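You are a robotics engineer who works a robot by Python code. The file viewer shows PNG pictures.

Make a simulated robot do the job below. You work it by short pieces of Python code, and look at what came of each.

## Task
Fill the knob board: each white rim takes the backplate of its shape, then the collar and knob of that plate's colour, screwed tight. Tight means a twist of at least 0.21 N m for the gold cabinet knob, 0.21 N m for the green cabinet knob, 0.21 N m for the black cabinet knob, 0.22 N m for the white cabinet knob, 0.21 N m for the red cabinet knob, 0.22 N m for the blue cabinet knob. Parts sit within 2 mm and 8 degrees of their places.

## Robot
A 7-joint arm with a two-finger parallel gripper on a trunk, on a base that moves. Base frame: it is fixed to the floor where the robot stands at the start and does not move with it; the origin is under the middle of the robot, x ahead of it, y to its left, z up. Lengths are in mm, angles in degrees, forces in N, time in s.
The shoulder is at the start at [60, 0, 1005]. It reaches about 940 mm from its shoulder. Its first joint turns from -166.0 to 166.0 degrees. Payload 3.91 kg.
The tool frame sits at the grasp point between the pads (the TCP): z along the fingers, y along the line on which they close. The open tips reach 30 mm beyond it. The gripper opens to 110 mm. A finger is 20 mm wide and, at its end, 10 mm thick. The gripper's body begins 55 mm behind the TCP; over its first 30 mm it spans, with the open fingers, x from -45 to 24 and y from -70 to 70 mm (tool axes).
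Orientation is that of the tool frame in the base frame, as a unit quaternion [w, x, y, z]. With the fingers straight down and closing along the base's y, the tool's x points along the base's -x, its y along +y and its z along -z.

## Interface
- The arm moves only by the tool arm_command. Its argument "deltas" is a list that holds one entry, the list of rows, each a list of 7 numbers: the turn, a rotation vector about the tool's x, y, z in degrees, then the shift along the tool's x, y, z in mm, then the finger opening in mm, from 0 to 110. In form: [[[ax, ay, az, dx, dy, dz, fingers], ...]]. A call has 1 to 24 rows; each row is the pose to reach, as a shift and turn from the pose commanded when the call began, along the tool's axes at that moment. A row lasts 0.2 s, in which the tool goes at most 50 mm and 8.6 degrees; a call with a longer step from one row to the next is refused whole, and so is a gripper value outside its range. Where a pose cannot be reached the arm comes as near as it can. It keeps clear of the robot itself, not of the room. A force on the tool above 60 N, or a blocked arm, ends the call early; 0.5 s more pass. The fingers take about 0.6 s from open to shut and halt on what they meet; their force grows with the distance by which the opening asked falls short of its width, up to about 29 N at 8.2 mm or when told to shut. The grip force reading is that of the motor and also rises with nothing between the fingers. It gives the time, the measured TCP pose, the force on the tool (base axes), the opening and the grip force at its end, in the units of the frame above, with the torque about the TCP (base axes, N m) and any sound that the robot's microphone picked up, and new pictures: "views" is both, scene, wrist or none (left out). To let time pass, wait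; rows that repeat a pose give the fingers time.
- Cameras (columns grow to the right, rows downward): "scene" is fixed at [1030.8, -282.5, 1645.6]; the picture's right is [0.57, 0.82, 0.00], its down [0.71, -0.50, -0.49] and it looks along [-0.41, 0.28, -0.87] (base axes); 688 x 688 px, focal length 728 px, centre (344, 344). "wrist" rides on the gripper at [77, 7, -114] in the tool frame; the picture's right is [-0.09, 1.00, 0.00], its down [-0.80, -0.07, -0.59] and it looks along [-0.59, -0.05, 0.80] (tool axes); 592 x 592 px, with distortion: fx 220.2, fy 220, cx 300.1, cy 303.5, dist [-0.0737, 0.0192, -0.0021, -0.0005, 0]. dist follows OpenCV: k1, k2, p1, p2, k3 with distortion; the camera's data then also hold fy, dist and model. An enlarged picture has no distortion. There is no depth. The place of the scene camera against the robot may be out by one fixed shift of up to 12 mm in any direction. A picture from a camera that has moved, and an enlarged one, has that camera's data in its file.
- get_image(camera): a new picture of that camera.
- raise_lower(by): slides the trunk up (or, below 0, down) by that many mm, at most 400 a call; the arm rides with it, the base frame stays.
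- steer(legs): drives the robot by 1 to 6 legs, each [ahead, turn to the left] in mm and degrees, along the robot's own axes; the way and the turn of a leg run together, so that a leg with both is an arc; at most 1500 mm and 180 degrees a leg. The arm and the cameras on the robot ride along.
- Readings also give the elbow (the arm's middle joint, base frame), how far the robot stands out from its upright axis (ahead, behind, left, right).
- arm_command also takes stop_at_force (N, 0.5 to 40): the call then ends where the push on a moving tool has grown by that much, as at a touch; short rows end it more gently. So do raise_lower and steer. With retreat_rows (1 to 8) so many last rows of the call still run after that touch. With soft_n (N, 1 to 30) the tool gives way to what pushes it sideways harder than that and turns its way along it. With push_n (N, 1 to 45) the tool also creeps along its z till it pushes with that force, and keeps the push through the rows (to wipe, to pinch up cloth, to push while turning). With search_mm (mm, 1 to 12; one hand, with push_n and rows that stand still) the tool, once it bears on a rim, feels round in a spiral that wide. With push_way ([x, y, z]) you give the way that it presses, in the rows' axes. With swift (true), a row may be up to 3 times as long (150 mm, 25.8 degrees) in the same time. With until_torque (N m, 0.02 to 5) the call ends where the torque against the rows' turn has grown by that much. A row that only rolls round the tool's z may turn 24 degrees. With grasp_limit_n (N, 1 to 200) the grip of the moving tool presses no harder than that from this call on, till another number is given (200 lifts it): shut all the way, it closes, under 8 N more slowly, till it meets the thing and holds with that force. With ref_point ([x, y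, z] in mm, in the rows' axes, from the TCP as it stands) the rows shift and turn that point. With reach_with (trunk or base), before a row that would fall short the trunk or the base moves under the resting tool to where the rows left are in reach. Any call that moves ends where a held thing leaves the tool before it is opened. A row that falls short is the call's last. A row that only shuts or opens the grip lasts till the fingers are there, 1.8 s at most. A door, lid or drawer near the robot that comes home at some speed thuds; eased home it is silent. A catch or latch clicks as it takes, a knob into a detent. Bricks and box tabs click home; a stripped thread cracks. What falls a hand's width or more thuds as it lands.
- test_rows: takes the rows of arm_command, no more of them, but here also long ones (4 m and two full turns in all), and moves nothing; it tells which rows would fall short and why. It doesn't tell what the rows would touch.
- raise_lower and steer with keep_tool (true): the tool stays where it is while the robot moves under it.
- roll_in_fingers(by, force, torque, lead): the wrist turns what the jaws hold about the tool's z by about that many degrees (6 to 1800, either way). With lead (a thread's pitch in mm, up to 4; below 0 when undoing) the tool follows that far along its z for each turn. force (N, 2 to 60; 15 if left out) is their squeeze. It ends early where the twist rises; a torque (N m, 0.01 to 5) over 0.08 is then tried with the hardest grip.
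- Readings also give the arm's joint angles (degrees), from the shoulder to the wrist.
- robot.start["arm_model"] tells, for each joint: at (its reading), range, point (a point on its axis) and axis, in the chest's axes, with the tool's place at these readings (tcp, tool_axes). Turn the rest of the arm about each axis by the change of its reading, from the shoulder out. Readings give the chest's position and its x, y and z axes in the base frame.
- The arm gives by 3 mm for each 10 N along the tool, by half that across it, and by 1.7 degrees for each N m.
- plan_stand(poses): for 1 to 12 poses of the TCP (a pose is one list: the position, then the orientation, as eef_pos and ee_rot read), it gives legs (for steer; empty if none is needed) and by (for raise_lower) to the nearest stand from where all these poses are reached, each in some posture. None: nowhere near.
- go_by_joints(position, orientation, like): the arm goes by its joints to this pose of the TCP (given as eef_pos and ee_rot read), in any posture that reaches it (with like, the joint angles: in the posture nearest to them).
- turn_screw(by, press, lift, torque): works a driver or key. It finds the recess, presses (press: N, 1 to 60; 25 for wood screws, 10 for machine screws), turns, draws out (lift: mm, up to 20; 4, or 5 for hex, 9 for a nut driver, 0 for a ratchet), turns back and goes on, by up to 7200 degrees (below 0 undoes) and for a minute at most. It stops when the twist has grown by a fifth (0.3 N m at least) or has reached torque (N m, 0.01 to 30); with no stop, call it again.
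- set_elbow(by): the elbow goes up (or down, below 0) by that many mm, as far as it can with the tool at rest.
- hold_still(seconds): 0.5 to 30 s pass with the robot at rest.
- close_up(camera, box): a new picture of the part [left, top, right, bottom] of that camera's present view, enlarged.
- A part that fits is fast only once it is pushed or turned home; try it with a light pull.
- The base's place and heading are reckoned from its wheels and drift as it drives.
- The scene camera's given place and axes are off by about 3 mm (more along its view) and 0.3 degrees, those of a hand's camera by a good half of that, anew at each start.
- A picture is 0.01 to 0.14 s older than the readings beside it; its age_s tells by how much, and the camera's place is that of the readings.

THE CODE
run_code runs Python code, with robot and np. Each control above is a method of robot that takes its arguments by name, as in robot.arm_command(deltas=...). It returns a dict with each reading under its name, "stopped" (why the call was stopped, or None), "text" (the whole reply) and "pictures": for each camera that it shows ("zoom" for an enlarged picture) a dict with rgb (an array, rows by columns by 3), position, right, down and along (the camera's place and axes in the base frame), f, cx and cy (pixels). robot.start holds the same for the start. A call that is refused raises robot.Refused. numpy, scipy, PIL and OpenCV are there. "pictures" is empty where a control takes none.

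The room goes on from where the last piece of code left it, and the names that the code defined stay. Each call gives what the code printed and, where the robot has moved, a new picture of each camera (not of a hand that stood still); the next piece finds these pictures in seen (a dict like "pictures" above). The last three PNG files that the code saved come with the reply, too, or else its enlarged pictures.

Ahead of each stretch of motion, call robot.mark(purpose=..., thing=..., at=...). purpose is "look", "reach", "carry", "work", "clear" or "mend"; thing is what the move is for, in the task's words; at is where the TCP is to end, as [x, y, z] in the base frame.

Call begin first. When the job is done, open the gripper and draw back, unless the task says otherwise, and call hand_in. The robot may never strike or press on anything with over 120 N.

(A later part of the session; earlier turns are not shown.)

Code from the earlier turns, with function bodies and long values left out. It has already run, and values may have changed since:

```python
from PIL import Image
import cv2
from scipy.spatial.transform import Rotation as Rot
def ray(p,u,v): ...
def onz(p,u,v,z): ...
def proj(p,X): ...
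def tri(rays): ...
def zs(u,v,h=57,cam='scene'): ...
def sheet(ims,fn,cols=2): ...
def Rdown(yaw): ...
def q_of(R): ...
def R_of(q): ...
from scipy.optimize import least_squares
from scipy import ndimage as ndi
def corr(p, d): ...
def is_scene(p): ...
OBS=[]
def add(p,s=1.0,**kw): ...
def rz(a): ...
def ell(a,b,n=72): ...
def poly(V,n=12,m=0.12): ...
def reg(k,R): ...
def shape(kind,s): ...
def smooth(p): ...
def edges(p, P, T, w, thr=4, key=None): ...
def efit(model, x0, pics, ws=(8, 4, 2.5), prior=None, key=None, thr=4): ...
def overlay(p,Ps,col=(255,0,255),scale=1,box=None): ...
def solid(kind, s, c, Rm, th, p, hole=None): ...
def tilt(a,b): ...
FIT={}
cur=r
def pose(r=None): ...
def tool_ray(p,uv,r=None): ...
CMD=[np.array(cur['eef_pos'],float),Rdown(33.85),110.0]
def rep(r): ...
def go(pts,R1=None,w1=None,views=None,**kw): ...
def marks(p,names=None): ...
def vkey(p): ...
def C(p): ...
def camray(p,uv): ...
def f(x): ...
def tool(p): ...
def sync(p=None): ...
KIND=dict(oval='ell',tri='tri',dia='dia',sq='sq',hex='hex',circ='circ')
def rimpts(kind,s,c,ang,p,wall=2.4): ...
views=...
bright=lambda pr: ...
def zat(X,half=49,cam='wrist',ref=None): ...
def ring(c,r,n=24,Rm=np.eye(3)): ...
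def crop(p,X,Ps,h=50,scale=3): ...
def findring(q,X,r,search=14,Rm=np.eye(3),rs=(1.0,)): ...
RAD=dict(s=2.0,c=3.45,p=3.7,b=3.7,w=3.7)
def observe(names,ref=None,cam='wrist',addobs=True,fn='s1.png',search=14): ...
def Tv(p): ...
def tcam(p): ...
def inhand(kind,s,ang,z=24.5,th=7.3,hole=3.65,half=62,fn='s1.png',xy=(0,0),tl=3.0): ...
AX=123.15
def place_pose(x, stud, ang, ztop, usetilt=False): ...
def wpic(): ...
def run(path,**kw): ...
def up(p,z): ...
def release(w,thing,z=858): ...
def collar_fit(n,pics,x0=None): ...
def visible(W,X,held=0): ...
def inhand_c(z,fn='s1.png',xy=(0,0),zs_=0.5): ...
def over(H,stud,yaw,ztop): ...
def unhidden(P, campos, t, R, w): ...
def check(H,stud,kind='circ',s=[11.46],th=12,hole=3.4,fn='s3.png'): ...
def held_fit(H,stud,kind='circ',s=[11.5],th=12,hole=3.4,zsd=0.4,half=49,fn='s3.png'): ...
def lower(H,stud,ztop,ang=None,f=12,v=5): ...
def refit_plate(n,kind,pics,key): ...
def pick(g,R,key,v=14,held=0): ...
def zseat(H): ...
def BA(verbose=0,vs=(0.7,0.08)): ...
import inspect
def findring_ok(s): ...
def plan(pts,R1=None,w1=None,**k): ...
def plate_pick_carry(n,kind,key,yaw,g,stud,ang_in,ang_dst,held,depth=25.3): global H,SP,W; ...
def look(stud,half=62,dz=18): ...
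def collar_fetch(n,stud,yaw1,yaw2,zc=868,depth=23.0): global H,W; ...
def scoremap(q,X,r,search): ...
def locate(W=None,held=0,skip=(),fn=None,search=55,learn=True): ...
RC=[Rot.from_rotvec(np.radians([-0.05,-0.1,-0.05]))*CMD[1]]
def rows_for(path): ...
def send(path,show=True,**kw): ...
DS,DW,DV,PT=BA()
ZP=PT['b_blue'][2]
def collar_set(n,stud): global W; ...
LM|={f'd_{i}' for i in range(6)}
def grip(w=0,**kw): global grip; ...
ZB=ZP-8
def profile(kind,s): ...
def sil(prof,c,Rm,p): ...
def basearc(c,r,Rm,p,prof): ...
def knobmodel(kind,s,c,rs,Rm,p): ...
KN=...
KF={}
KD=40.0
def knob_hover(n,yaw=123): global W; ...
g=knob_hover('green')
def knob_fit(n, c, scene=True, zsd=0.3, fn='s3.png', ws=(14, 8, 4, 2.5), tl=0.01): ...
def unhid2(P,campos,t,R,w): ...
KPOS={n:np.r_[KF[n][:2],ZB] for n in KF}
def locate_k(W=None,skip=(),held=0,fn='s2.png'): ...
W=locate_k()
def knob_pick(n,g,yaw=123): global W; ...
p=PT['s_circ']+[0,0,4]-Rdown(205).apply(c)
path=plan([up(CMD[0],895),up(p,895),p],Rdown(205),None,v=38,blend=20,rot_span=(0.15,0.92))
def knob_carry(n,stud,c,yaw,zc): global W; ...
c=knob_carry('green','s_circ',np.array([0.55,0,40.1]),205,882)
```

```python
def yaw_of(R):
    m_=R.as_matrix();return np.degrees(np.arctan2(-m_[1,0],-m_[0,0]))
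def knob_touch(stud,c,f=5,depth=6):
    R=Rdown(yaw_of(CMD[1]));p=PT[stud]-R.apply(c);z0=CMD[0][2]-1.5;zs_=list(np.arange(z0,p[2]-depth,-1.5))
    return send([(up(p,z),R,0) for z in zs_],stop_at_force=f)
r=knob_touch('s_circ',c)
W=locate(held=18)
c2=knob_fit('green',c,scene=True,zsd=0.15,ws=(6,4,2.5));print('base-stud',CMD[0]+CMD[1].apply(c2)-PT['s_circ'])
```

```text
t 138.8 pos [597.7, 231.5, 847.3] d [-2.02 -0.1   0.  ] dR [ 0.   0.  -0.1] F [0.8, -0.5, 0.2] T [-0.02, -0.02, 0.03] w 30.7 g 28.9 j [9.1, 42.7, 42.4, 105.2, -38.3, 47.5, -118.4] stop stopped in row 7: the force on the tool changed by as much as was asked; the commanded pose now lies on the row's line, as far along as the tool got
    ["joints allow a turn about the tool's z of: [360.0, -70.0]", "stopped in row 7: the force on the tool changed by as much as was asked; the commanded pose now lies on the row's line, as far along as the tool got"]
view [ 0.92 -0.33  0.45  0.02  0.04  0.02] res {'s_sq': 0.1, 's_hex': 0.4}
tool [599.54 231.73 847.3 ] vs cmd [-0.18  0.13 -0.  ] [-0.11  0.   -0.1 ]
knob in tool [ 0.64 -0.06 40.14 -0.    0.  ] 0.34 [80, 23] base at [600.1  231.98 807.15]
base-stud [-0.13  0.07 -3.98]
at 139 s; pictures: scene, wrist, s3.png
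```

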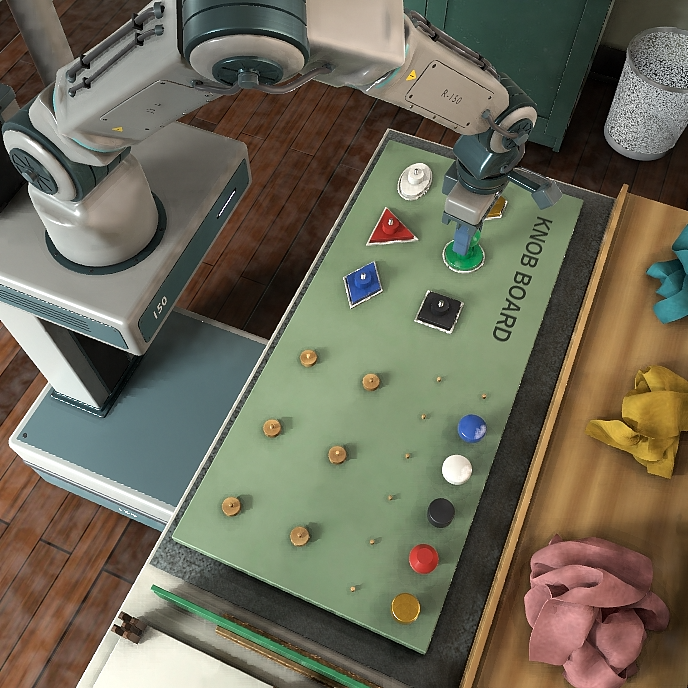

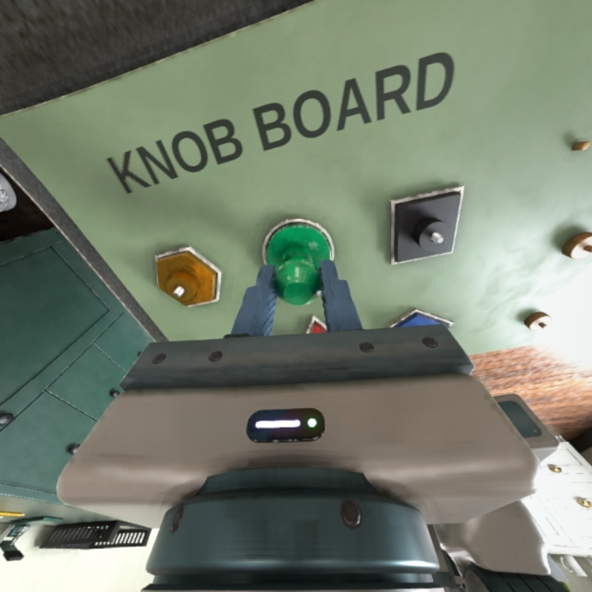

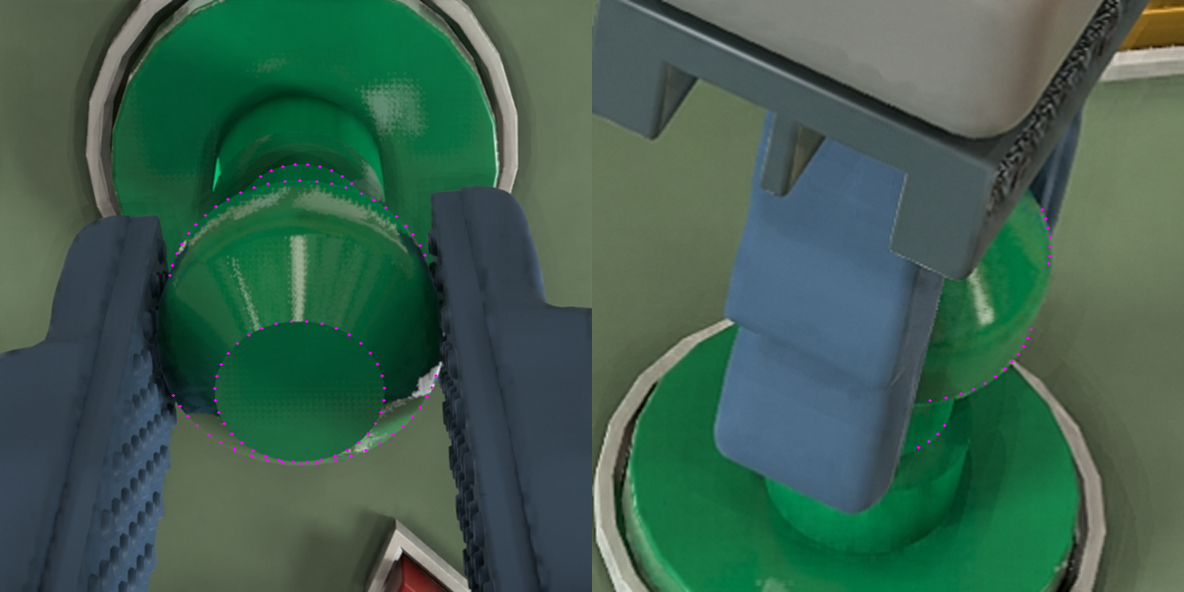

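```python
def turn(deg,c,step=22,w=0,dz=0,**kw):
    global cur
    n=int(np.ceil(abs(deg)/step))+1;s=np.interp(np.arange(1,n+1),[0,1,n-1,n],[0,0.5/(n-1),1-0.5/(n-1),1]) if n>2 else np.arange(1,n+1)/n
    rows=[[0,0,float(deg*k),0,0,float(dz*k),w] for k in s]
    y0=yaw_of(R_of(cur['ee_rot']));ax=CMD[0]+CMD[1].apply([c[0],c[1],0])
    r=robot.arm_command(deltas=[rows],ref_point=[float(c[0]),float(c[1]),0.0],**kw);cur=r
    a=deg if not r['stopped'] else None
    if a is None:
        a=(y0-yaw_of(R_of(r['ee_rot'])))*np.sign(deg)%360*np.sign(deg)
        if abs(a)>abs(deg)+10: a-=360*np.sign(deg)
    Rz=Rot.from_euler('z',a,degrees=True);CMD[1]=CMD[1]*Rz;RC[0]=RC[0]*Rz
    CMD[0]=up(ax-CMD[1].apply([c[0],c[1],0]),r['eef_pos'][2]);CMD[2]=w
    print('turned',round(a,1));rep(r);return r
robot.mark(purpose='work',thing='green cabinet knob',at=list(CMD[0]-[0,0,4]))
c=c2
r=turn(300,c,push_n=4,until_torque=0.15)
W=locate(held=18)
c2=knob_fit('green',c,scene=True,zsd=0.15,ws=(8,4,2.5));print('base-stud',CMD[0]+CMD[1].apply(c2)-PT['s_circ'])
```

```text
turned 300
t 142.3 pos [600.4, 229.7, 845.9] d [ 0.3  -1.71  0.  ] dR [ 0.19 -0.09  0.03] F [-1.1, 0.0, 1.9] T [-0.03, -0.01, 0.04] w 30.7 g 29.0 j [-45.7, 39.1, -31.6, 105.3, 28.6, 43.7, 127.3] stop None
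    ["joints allow a turn about the tool's z of: [70.0, -360.0]"]
view [-2.64  1.94 -2.25 -0.02 -0.01 -0.16] res {'s_hex': 0.6, 's_oval': 1.2}
tool [596.44 231.6  848.54] vs cmd [-3.66  0.19  2.64] [0.13 0.02 0.27]
knob in tool [ 0.68 -0.07 40.15  0.   -0.  ] 0.44 [86, 17] base at [596.41 232.3  808.39]
base-stud [-3.82  0.39 -2.74]
at 142 s; pictures: scene, wrist, s3.png
```

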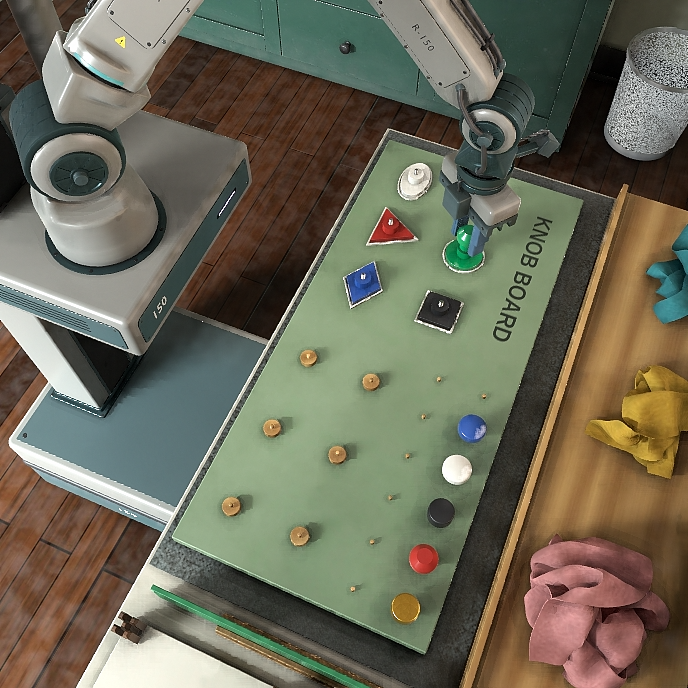

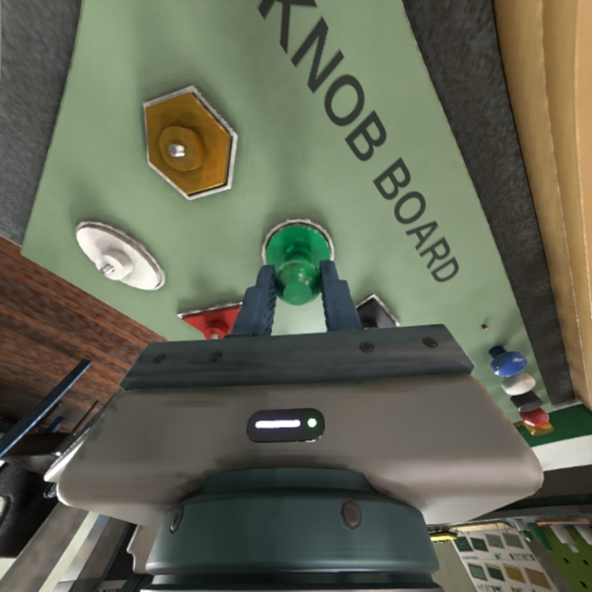

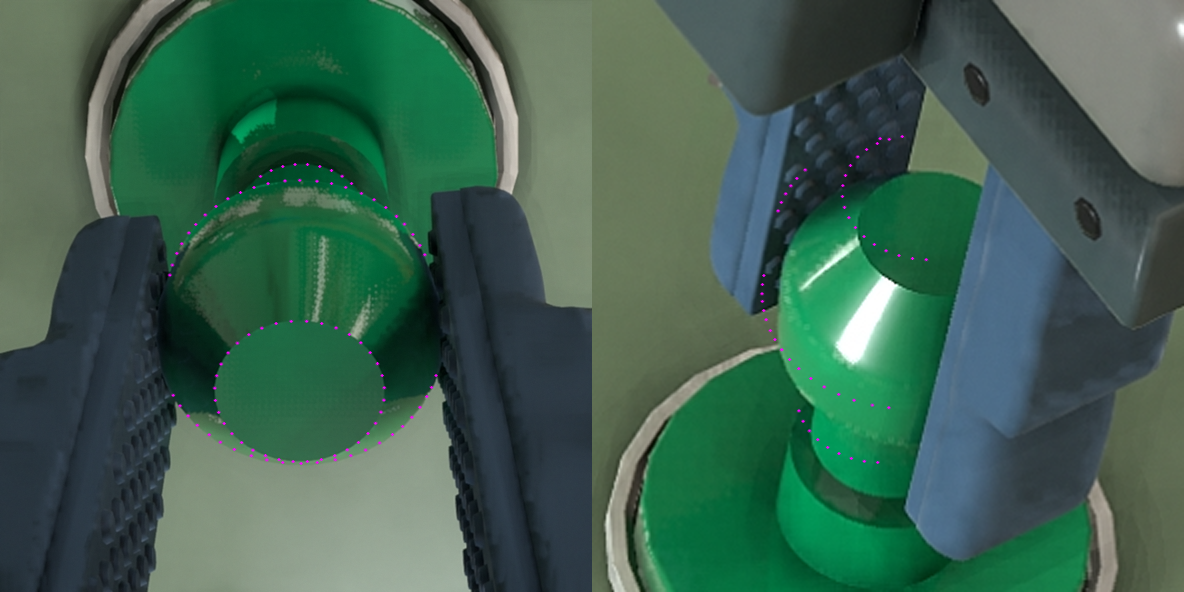

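```python
OBS[:]=[o for o in OBS if vkey(o[1])!=vkey(W)];DV.pop(vkey(W))
CMD[1]=Rdown(205.2-300);CMD[0]=up(PT['s_circ']-CMD[1].apply([c[0],c[1],0]),846.4)
ZC=ZP+12
def knob_height(n,stud,z0,fn='s3.png',hand=True,sxy=0.05):
    q=C(zat(up(PT[stud],z0+18),57,'scene'));kind=KN[n][0];s=KF[n][3:]
    gm=lambda x,p:knobmodel(kind,s,x,KF[n][2],np.eye(3),p);x0=up(PT[stud],z0)
    o=gm(x0,q);ok=o[2].copy()
    if hand: ok&=unhid2(o[0],q['position'],np.array(cur['eef_pos']),R_of(cur['ee_rot']),cur['width']-1)
    m=lambda x,p:(*gm(x,p)[:2],ok)
    if ok.sum()<6: print('hidden');Image.fromarray(q['rgb']).save(fn);return None
    x,e,cnt=efit(m,x0,[q],ws=(6,4,2.5),prior=[sxy,sxy,2])
    print(n,'gap to collar',round(x[2]-ZC,2),'xy',x[:2]-PT[stud][:2],round(e,2),cnt)
    if fn: Image.fromarray(overlay(q,[m(x,q)[0][ok]],box=[196,196,492,492],scale=2)).save(fn)
    return x
x=knob_height('green','s_circ',806.3)
print(cur['text'])
```

```text
green gap to collar 2.97 xy [-0.01 -0.01] 0.18 [42]
time: 142.3
eef_pos: [600.4, 229.7, 845.9]
ee_rot: [0.0, 0.736, 0.677, 0.001]
contact_force: [-1.1, 0.0, 1.9]
ft_torque: [-0.03, -0.01, 0.04]
width: 30.7
grasp_force: 29.0
joint angles: [-45.7, 39.1, -31.6, 105.3, 28.6, 43.7, 127.3]
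elbow: [384.4, 72.9, 1283.4]
joints allow a turn about the tool's z of: [70.0, -360.0]
trunk travel left (down, up): [-451.0, 159.0]
robot x, y, heading: [270.6, -222.8, 33.8]
stands out: [604.0, 254.0, 270.0, 258.0]
chest position: [269.4, -217.2, 1005.7]
chest axes: [[0.8297, 0.5582, 0.0001], [-0.5582, 0.8297, -0.0001], [-0.0002, 0.0, 1.0]]
at 142 s; pictures: s3.png
```

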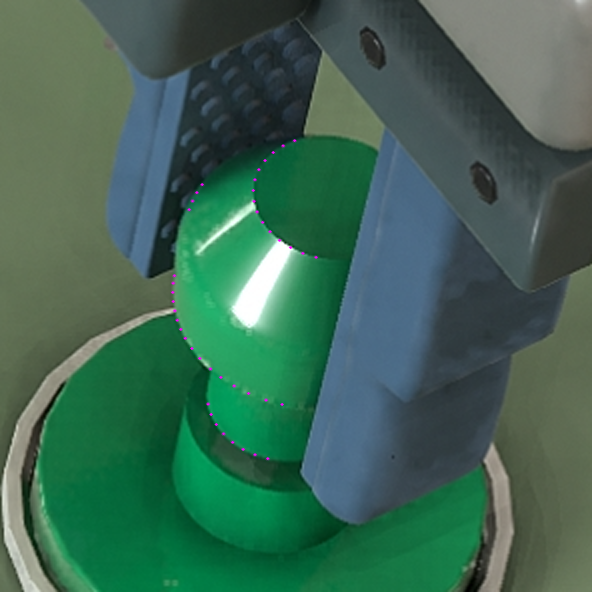

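```python
r=robot.roll_in_fingers(by=1500,force=15,torque=0.3,lead=1.0);cur=r
print(r['text'])
x=knob_height('green','s_circ',803.3)
```

```text
time: 209.0
eef_pos: [599.0, 232.1, 842.0]
ee_rot: [-0.001, 0.954, 0.299, -0.002]
contact_force: [0.9, -0.4, 0.4]
mean force: [0.25, -0.13, 0.15]
ft_torque: [0.0, 0.0, -0.02]
width: 48.4
grasp_force: 0.0
joint angles: [-55.0, 44.5, -45.3, 105.2, 41.9, 48.5, 167.7]
elbow: [350.7, 97.9, 1259.0]
trunk travel left (down, up): [-451.0, 159.0]
robot x, y, heading: [270.6, -222.8, 33.8]
stands out: [629.0, 254.0, 293.0, 258.0]
chest position: [269.5, -217.0, 1005.3]
chest axes: [[0.8297, 0.5582, -0.0001], [-0.5582, 0.8297, -0.0002], [-0.0001, 0.0002, 1.0]]
fingers rolled: 1130.0
strokes: 7
green gap to collar -0.29 xy [-0.01 -0.01] 0.22 [9]
at 209 s; pictures: scene, wrist, s3.png
```

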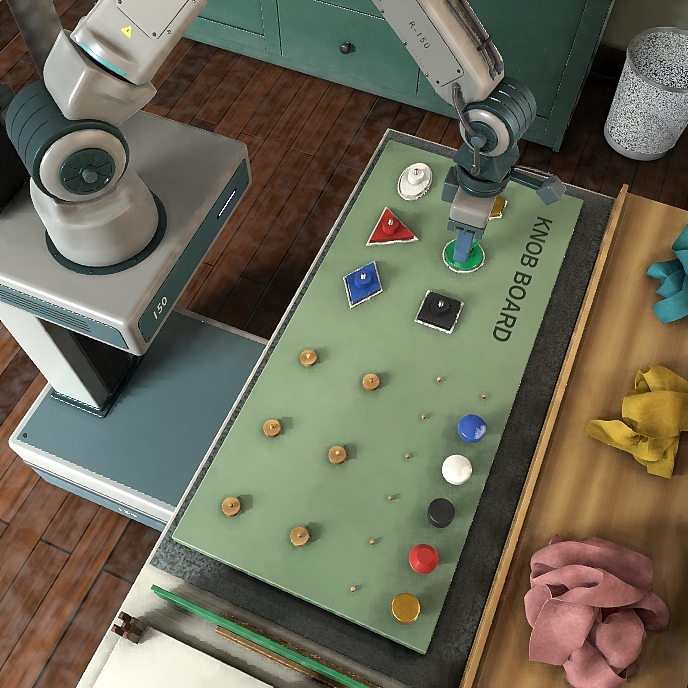

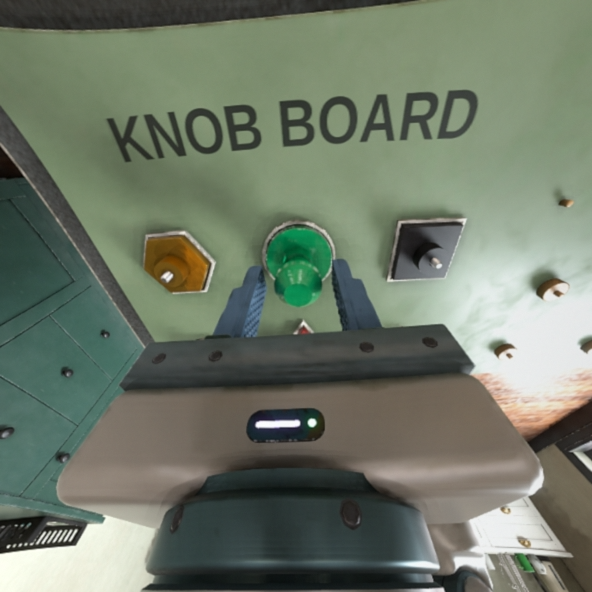

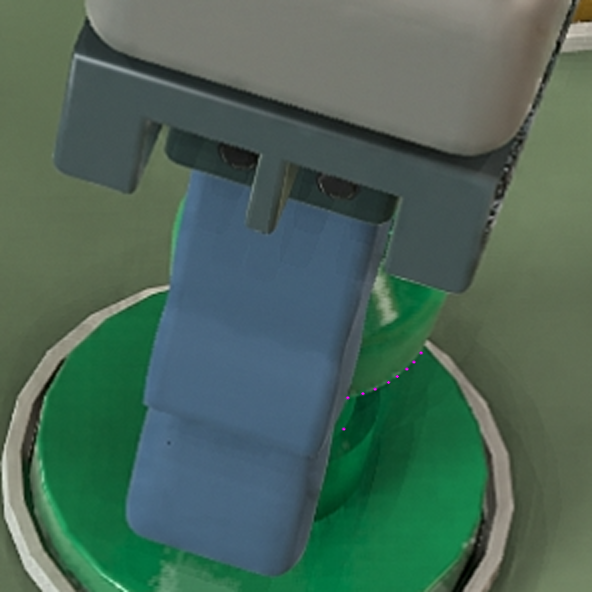

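```python
print({k:v for k,v in r.items() if k not in ('pictures','text')})
```

```text
{'stopped': None, 'time': 209.0, 'eef_pos': [599.0, 232.1, 842.0], 'ee_rot': [-0.001, 0.954, 0.299, -0.002], 'contact_force': [0.9, -0.4, 0.4], 'mean force': [0.25, -0.13, 0.15], 'ft_torque': [0.0, 0.0, -0.02], 'width': 48.4, 'grasp_force': 0.0, 'joint angles': [-55.0, 44.5, -45.3, 105.2, 41.9, 48.5, 167.7], 'elbow': [350.7, 97.9, 1259.0], 'trunk travel left (down, up)': [-451.0, 159.0], 'robot x, y, heading': [270.6, -222.8, 33.8], 'stands out': [629.0, 254.0, 293.0, 258.0], 'chest position': [269.5, -217.0, 1005.3], 'chest axes': [[0.8297, 0.5582, -0.0001], [-0.5582, 0.8297, -0.0002], [-0.0001, 0.0002, 1.0]], 'fingers rolled': 1130.0, 'strokes': 7}
at 209 s; pictures: none, as the robot has not moved
```

```python
r=robot.roll_in_fingers(by=360,force=15,torque=0.3,lead=1.0);cur=r
print(r['text'],r['stopped'])
x=knob_height('green','s_circ',803.1)
```

```text
time: 249.3
eef_pos: [599.7, 231.5, 843.0]
ee_rot: [0.002, -0.174, 0.985, 0.0]
contact_force: [0.3, -0.2, 0.5]
mean force: [-0.46, -0.14, 0.25]
ft_torque: [-0.03, 0.01, 0.01]
width: 48.5
grasp_force: 0.1
joint angles: [-25.6, 35.4, -4.6, 105.2, 4.2, 39.3, 32.4]
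elbow: [448.3, 32.2, 1292.0]
trunk travel left (down, up): [-450.0, 160.0]
robot x, y, heading: [270.7, -222.8, 33.8]
stands out: [582.0, 254.0, 258.0, 258.0]
chest position: [269.5, -217.0, 1005.3]
chest axes: [[0.8298, 0.5581, -0.0001], [-0.5581, 0.8298, -0.0002], [0.0, 0.0002, 1.0]]
fingers rolled: 183.0
strokes: 5
stopped: the twist at the wrist rose to the torque asked for the twist at the wrist rose to the torque asked for
green gap to collar -0.19 xy [0. 0.] 0.29 [32]
at 249 s; pictures: scene, wrist, s3.png
```

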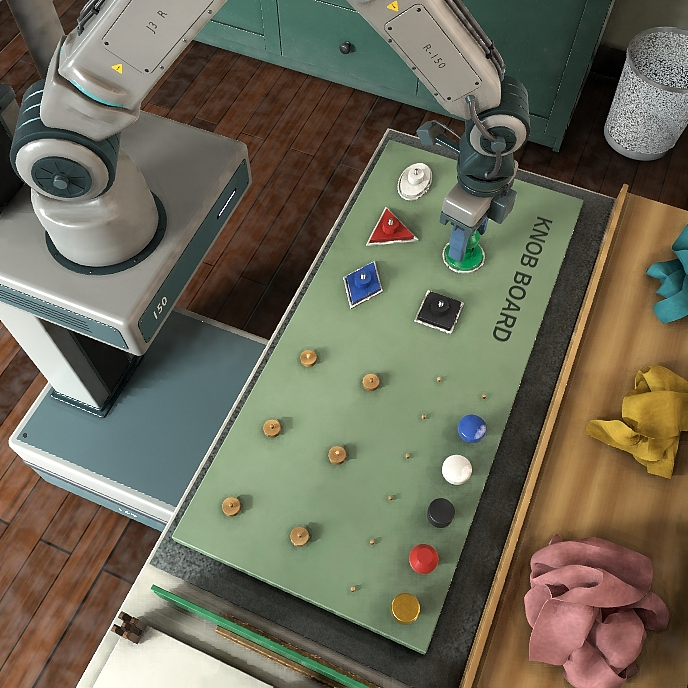

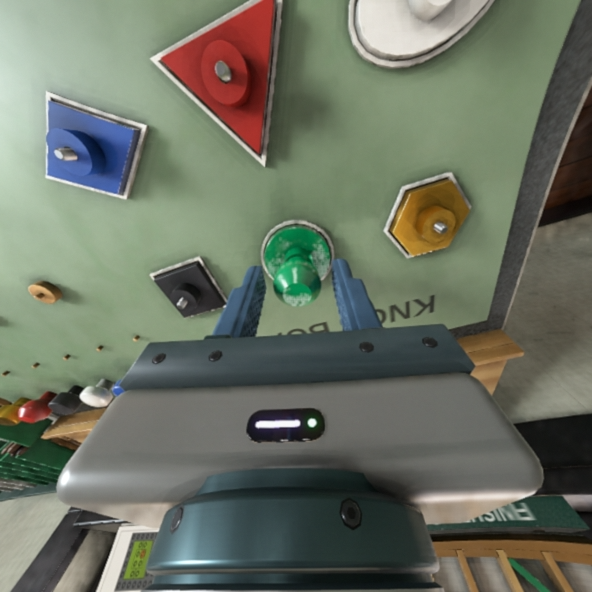

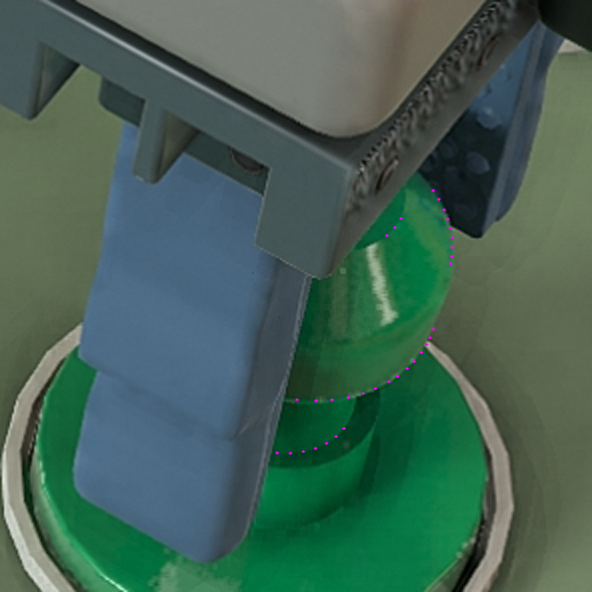

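```python
CMD[:]=[np.array(cur['eef_pos']),R_of(cur['ee_rot']),48.4];RC[0]=R_of(cur['ee_rot'])
KPOS['green']=up(PT['s_circ'],ZC-0.19)
W=locate_k(fn='s1.png')
ZCL=890
robot.mark(purpose='clear',thing='green cabinet knob',at=list(up(CMD[0],ZCL)))
def knob_hover(n,yaw=123):
    global W
    g=np.r_[KF[n][:2],ZB+KD]
    robot.mark(purpose='reach',thing=n+' cabinet knob',at=list(g))
    r=go([up(CMD[0],ZCL+4),up(g,ZCL-4),up(g,ZB+38+30+8)],Rdown(yaw),2*KF[n][3]+12,v=42,blend=20,rot_span=(0.15,0.95),w_span=(0.3,0.8))
    W=locate_k(fn='s2.png');return g
print(robot.test_rows(deltas=[rows_for([(np.r_[KF['gold'][:2],ZB+KD],Rdown(100),43)])])['text'])
g=knob_hover('gold',100)
```

```text
view [-0.07  0.16  0.4  -0.03 -0.02 -0.02] {'s_tri': 0.3, 'green': 0.4, 's_hex': 0.3, 's_dia': 0.2, 's_sq': 0.1}
tool [600.37 232.36 842.54] vs cmd [ 0.67  0.86 -0.46] [0.03 0.12 0.04]
every row is in reach
t 253.5 pos [950.9, -129.8, 857.5] d [-0.56 -0.32 -1.61] dR [ 0.29  0.35 -0.02] F [-0.1, -0.1, 0.1] T [-0.01, -0.02, 0.01] w 43.2 g 0.1 j [35.0, 51.3, 10.7, 71.2, -9.6, 58.6, -89.2] stop None
    ["joints allow a turn about the tool's z of: [300.0, -100.0]"]
view [ 0.08  0.11 -0.04 -0.01 -0.03  0.01] {'gold': 0.3, 'red': 0.6, 'd_5': 0.7}
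tool [ 951.06 -129.12  858.38] vs cmd [-0.4   0.36 -0.74] [ 0.04  0.18 -0.07]
at 254 s; pictures: scene, wrist, s1.png, s2.png
```

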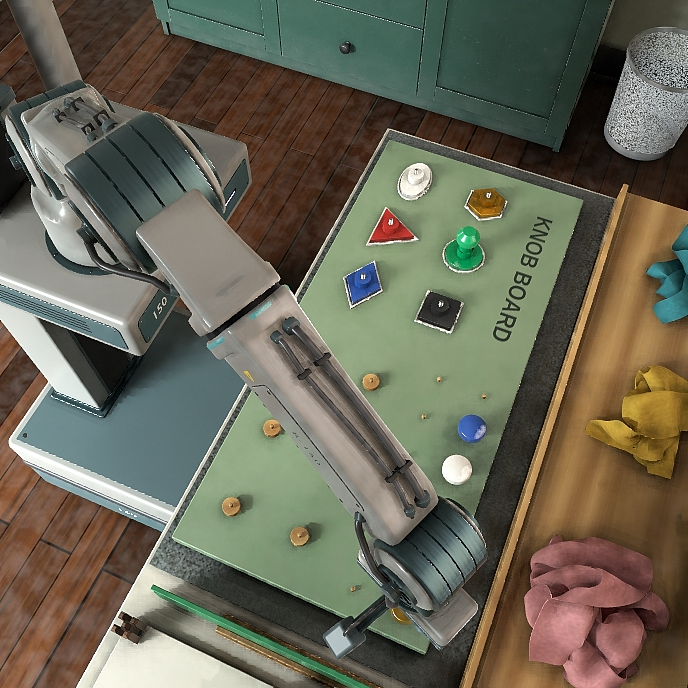

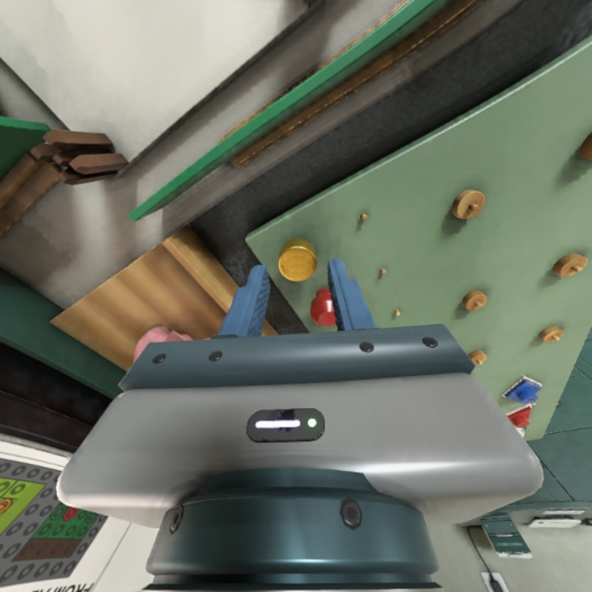

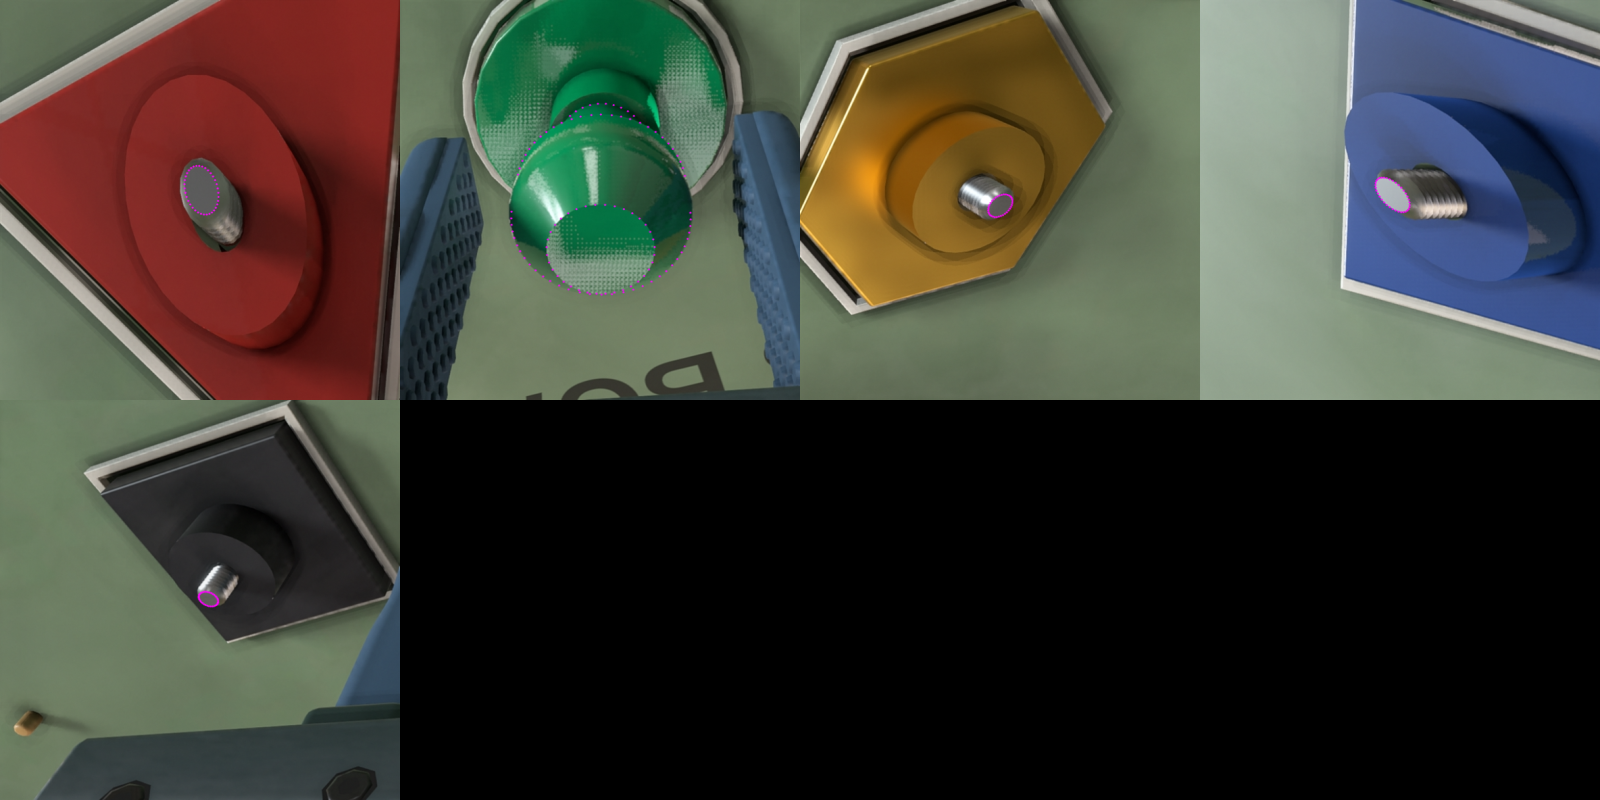

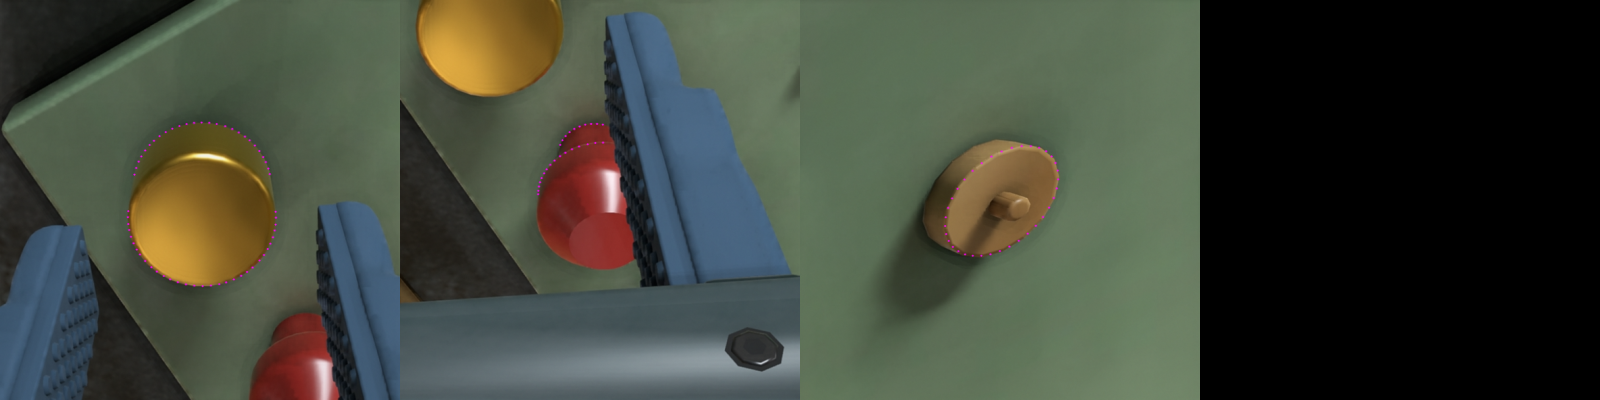

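```python
ZR=PT['r_sq0'][2];RS={}
RANG=dict(oval=AX,tri=AX-90,dia=AX,sq=AX+45,hex=AX,circ=0)
for n in KIND:
    pics=[C(p) for p in views[n][:2]]+([C(views[n][2])] if n!='dia' else [])
    m=lambda x,p:solid(KIND[n],x[3:],np.r_[x[:2],ZR],rz(RANG[n]),x[2],p)
    s0=[45.3] if n=='tri' else list(FIT['rim_'+n][4:]/1.006)
    x,e,cnt=efit(m,[*PT['s_'+n][:2],2.7,*s0],pics,ws=(4,2.5,2.5),prior=[.3,.3,.3]+[1]*len(s0),key=bright,thr=10);RS[n]=x;print(n,x[:2]-PT['s_'+n][:2],x[2:],round(e,2),cnt)
src=inspect.getsource(locate_k) if False else None
def locate_k(W=None,skip=(),held=0,fn='s2.png',rim=None):
    W=W or wpic();items=[];t,R=tool(W);c0=CMD[0].copy()
    for n,c in KPOS.items():
        if n not in skip and visible(W,c+[0,0,24],held) and np.linalg.norm(c-W['position'])<260: items.append((n,zat(c+[0,0,22],52,ref=W)))
    for n in sorted(LM):
        if n not in skip and visible(W,PT[n],held) and np.linalg.norm(PT[n]-W['position'])<280: items.append((n,zat(PT[n],ref=W)))
    items=sorted(items,key=lambda it:np.linalg.norm((KPOS[it[0]] if it[0] in KPOS else PT[it[0]])-W['position']))[:7]
    if rim: items.append(('R_'+rim,zat(up(PT['s_'+rim],ZR)+R.apply([10,0,0]),56,ref=W)))
    def mod(n,q):
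        if n in KPOS: P,T,ok=knobmodel(KN[n][0],KF[n][3:],KPOS[n],KF[n][2],np.eye(3),q)
        elif n[0]=='R':
            x=RS[rim];P,T=solid(KIND[rim],x[3:],np.r_[x[:2],ZR],rz(RANG[rim]),x[2],q);ok=R.inv().apply(P-t)[:,0]>3
        else:
            P,T=ell(RAD[n[0]],RAD[n[0]],36);P=P+PT[n];ok=np.ones(36,bool)
        return P,T,ok&unhid2(P,q['position'],t,R,cur['width'])
    M=[mod(n,corr(z,DW)) for n,z in items]
    a_=np.arange(-3,3.01,0.2);G=np.stack(np.meshgrid(a_,a_,a_),-1).reshape(-1,3);tot=-0.06*np.sum(G**2,1);sr=54
    for (n,z),(P,T,ok) in zip(items,M):
        q=corr(z,DW);im=smooth(q);gx=ndi.sobel(im,1)/8;gy=ndi.sobel(im,0)/8;P,T=P[ok],T[ok]
        if len(P)>36: P,T=P[::2],T[::2]
        if len(P)<4: continue
        uv=proj(q,P);tt=proj(q,P+0.01*T/np.linalg.norm(T,axis=1)[:,None])-uv;tt/=np.linalg.norm(tt,axis=1)[:,None];nr=np.c_[tt[:,1],-tt[:,0]]
        b_=np.arange(-sr,sr+.1,1.5);D=np.stack(np.meshgrid(b_,b_),-1).reshape(-1,2);Gg=uv[None]+D[:,None]-0.5;cs=[Gg[...,1],Gg[...,0]]
        g_=np.sqrt(sum((ndi.map_coordinates(gx[...,k],cs,order=1)*nr[:,0]+ndi.map_coordinates(gy[...,k],cs,order=1)*nr[:,1])**2 for k in range(3)))
        sm=ndi.maximum_filter(np.mean(np.log1p(g_/2),1).reshape(len(b_),-1),3);X=P.mean(0);u0=proj(q,X)[0]
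        J=np.stack([proj(corr(z,DW+np.eye(6)[k]),X)[0]-u0 for k in range(3)]);o=(G@J+sr)/1.5
        tot=tot+ndi.map_coordinates(sm,[o[:,1],o[:,0]],order=1,cval=float(np.median(sm)))
    d=np.r_[G[np.argmax(tot)],0,0,0]
    for w in (6,4,3):
        E=[]
        for (n,z),(P,T,ok) in zip(items,M):
            e,nr,o2=edges(corr(z,DW+d),P,T,w);o2&=ok;E.append((z,P[o2],e[o2],nr[o2]))
        f=lambda d:np.r_[np.concatenate([np.sum((proj(corr(z,DW+d),P)-e)*nr,1)/4 for z,P,e,nr in E if len(P)]),d[:3]/0.8,d[3:]/0.1]
        s=least_squares(f,d,loss='soft_l1',f_scale=0.4);d=s.x
    res={n:(round(float(np.median(np.abs(np.sum((proj(corr(z,DW+d),P)-e)*nr,1)))),1),len(P)) if len(P) else None for (n,_),(z,P,e,nr) in zip(items,E)}
    print('view',d,res)
    if fn: sheet([cv2.resize(overlay(corr(z,DW+d),[P[ok]]),(400,400),interpolation=cv2.INTER_AREA) for (n,z),(P,T,ok) in zip(items,M)],fn,4)
    if np.linalg.norm(d[:3])>3.6 or np.linalg.norm(d[3:])>0.5: print('REJECTED');return None
    DV[vkey(W)]=d;R0=CMD[1];CMD[0],CMD[1]=Tv(W);print('tool',CMD[0],'vs cmd',CMD[0]-c0,(CMD[1]*R0.inv()).as_rotvec(degrees=True));return W
def knob_carry(n,stud,c,yaw,zc=897):
    global W
    p=PT[stud]+[0,0,4.5]-Rdown(yaw).apply(c)
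    robot.mark(purpose='carry',thing=n+' cabinet knob',at=list(p-[0,0,8.5]))
    r=go([up(CMD[0],zc),up(p,zc),p],Rdown(yaw),None,v=42,blend=20,rot_span=(0.15,0.92))
    LM.discard(stud)
    W=locate_k(held=18,fn='s2.png',rim=stud[2:])
    c2=knob_fit(n,c,scene=True,zsd=0.15,ws=(6,4,2.5));print('base-stud',CMD[0]+CMD[1].apply(c2)-PT[stud]);return c2
c=knob_pick('gold',g,100)
c=knob_carry('gold','s_hex',c,213)
```

```text
oval [-0.01  0.14] [ 2.54 38.64 24.56] 0.41 [62, 69, 66]
tri [0.03 0.12] [ 2.92 45.2 ] 0.22 [36, 36, 28]
dia [0.04 0.13] [ 2.37 44.43 30.21] 0.16 [36, 48]
sq [0.16 0.02] [ 2.62 38.08] 0.34 [48, 33, 48]
hex [0.11 0.37] [ 2.96 33.17] 0.26 [72, 68, 71]
circ [0.06 0.14] [ 2.65 30.49] 0.21 [35, 37, 28]
view [ 1.48  1.2   0.51 -0.03 -0.02 -0.14] {'gold': (0.4, 58), 'd_5': (0.9, 33)}
tool [ 951.98 -129.68  822.46] vs cmd [ 0.53 -0.2  -0.65] [-0.23 -0.17 -0.08]
knob base in tool [-0.46  0.57 39.35]
t 255.5 pos [951.6, -129.6, 821.5] d [-0.38  0.08 -0.96] dR [-0.08 -0.02  0.06] F [0.1, -0.5, 0.2] T [0.01, 0.01, 0.03] w 29.8 g 29.0 j [34.7, 54.1, 10.1, 71.9, -10.2, 54.7, -88.7] stop None
    ['mean force: [-0.23, -0.18, 0.46]', "joints allow a turn about the tool's z of: [300.0, -100.0]"]
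knob in tool [-0.61 -0.06 39.55  0.    0.  ] 0.19 [46] base at [ 952.06 -129.23  782.91]
t 260.4 pos [543.9, 318.7, 856.4] d [ 0.49 -1.32  1.22] dR [ 0.22  0.07 -0.12] F [-0.1, 0.3, -0.7] T [0.05, 0.0, 0.03] w 29.8 g 29.4 j [-6.0, 45.6, 38.3, 94.1, -33.9, 52.2, -121.8] stop None
    ["joints allow a turn about the tool's z of: [360.0, -70.0]"]
view [ 0.87 -0.56  1.37  0.01 -0.13  0.1 ] {'green': (0.6, 97), 's_sq': (0.1, 36), 'R_hex': (0.1, 34)}
tool [543.41 319.34 857.29] vs cmd [ 0.   -0.68  2.11] [ 0.25 -0.1  -0.18]
knob in tool [-0.82 -0.09 39.97  0.    0.  ] 0.31 [42, 12] base at [542.75 319.15 817.32]
base-stud [-0.12 -0.59  6.18]
at 260 s; pictures: scene, wrist, s2.png, s3.png
```

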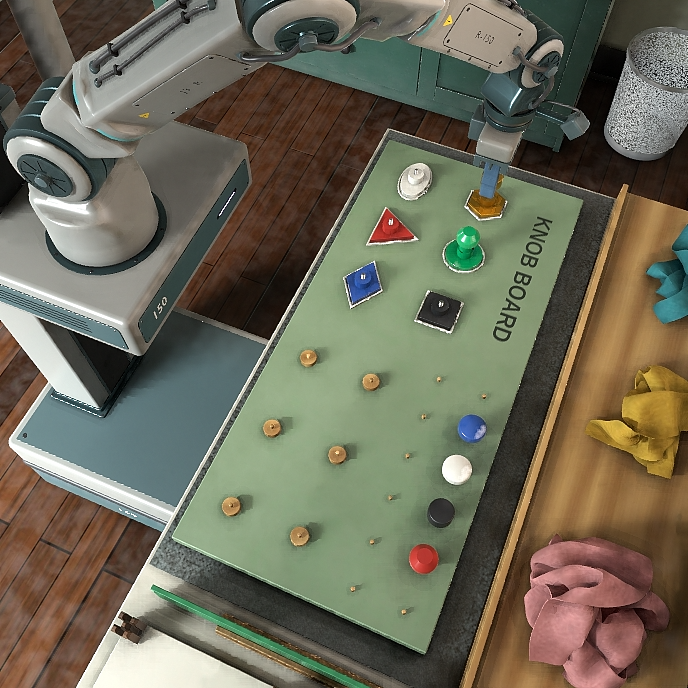

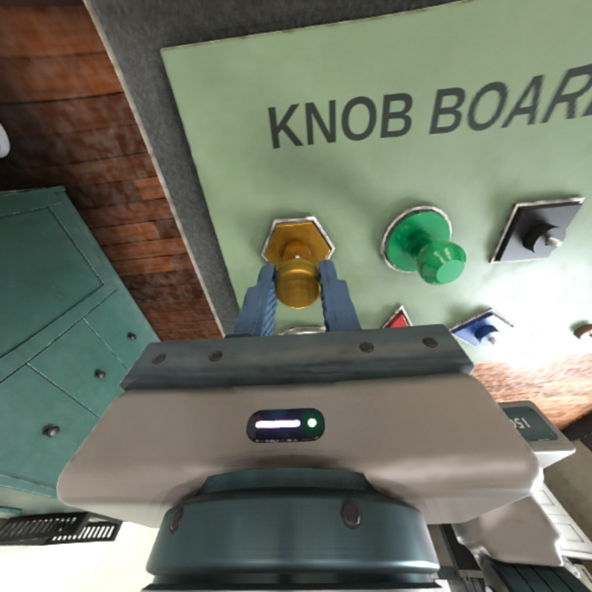

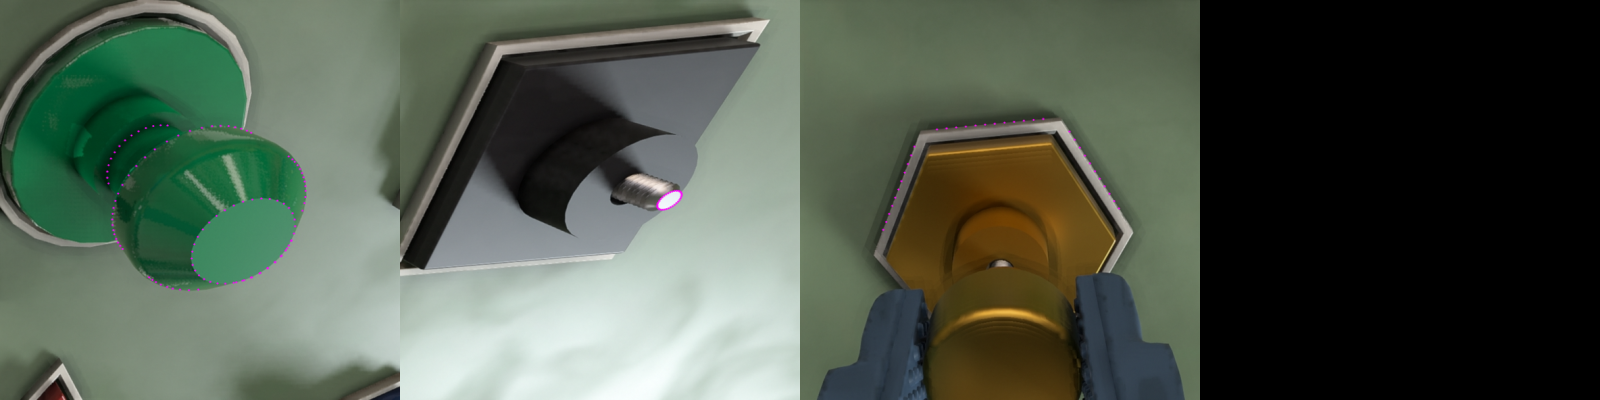

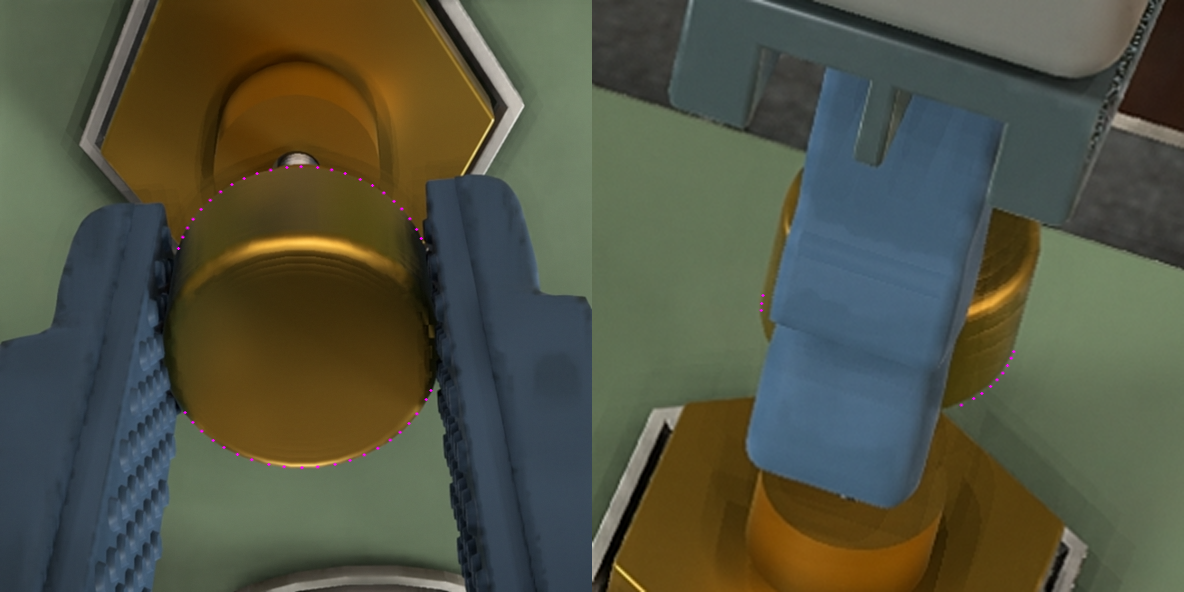

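```python
def knob_start(n,stud,c,first=300):
    global W
    r=knob_touch(stud,c,depth=6.5)
    W=locate_k(held=18,fn=None,rim=stud[2:])
    c2=knob_fit(n,c,scene=True,zsd=0.15,ws=(6,4,2.5),fn='s1.png');d=CMD[0]+CMD[1].apply(c2)-PT[stud];print('base-stud',d)
    assert r['stopped'] and -5<d[2]<-2.8
    robot.mark(purpose='work',thing=n+' cabinet knob',at=list(CMD[0]-[0,0,4]))
    r=turn(first,c2,push_n=4,until_torque=0.15)
    x=knob_height(n,stud,ZC+3.1);return c2
c=knob_start('gold','s_hex',c)
```

```text
t 262.6 pos [542.8, 320.2, 845.1] d [-0.8   0.09 -0.19] dR [ 0.14 -0.08  0.07] F [-0.6, -0.8, -1.9] T [-0.04, 0.02, 0.04] w 29.8 g 28.8 j [-6.5, 46.6, 37.6, 94.1, -34.6, 51.3, -121.3] stop stopped in row 8: the force on the tool changed by as much as was asked; the commanded pose now lies on the row's line, as far along as the tool got
    ["joints allow a turn about the tool's z of: [360.0, -70.0]", "stopped in row 8: the force on the tool changed by as much as was asked; the commanded pose now lies on the row's line, as far along as the tool got"]
view [ 0.16 -1.1  -0.41  0.03 -0.01 -0.  ] {'green': (0.7, 102), 'R_hex': (0.2, 36)}
tool [543.48 320.36 846.58] vs cmd [-0.11  0.25  1.29] [ 0.14 -0.1  -0.01]
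knob in tool [-0.77 -0.1  39.98  0.    0.  ] 0.23 [43, 11] base at [542.85 320.13 806.6 ]
base-stud [-0.01  0.39 -4.54]
turned 300
t 266.3 pos [542.9, 320.6, 845.0] d [ 0.05 -0.2   0.  ] dR [-0.23  0.18  0.11] F [-0.5, -0.6, 2.4] T [-0.01, 0.02, 0.05] w 29.8 g 28.9 j [-55.1, 45.5, -33.6, 93.8, 30.8, 50.3, 130.3] stop None
    ["joints allow a turn about the tool's z of: [60.0, -360.0]"]
gold gap to collar 3.01 xy [0.02 0.02] 0.22 [39]
at 266 s; pictures: scene, wrist, s1.png, s3.png
```

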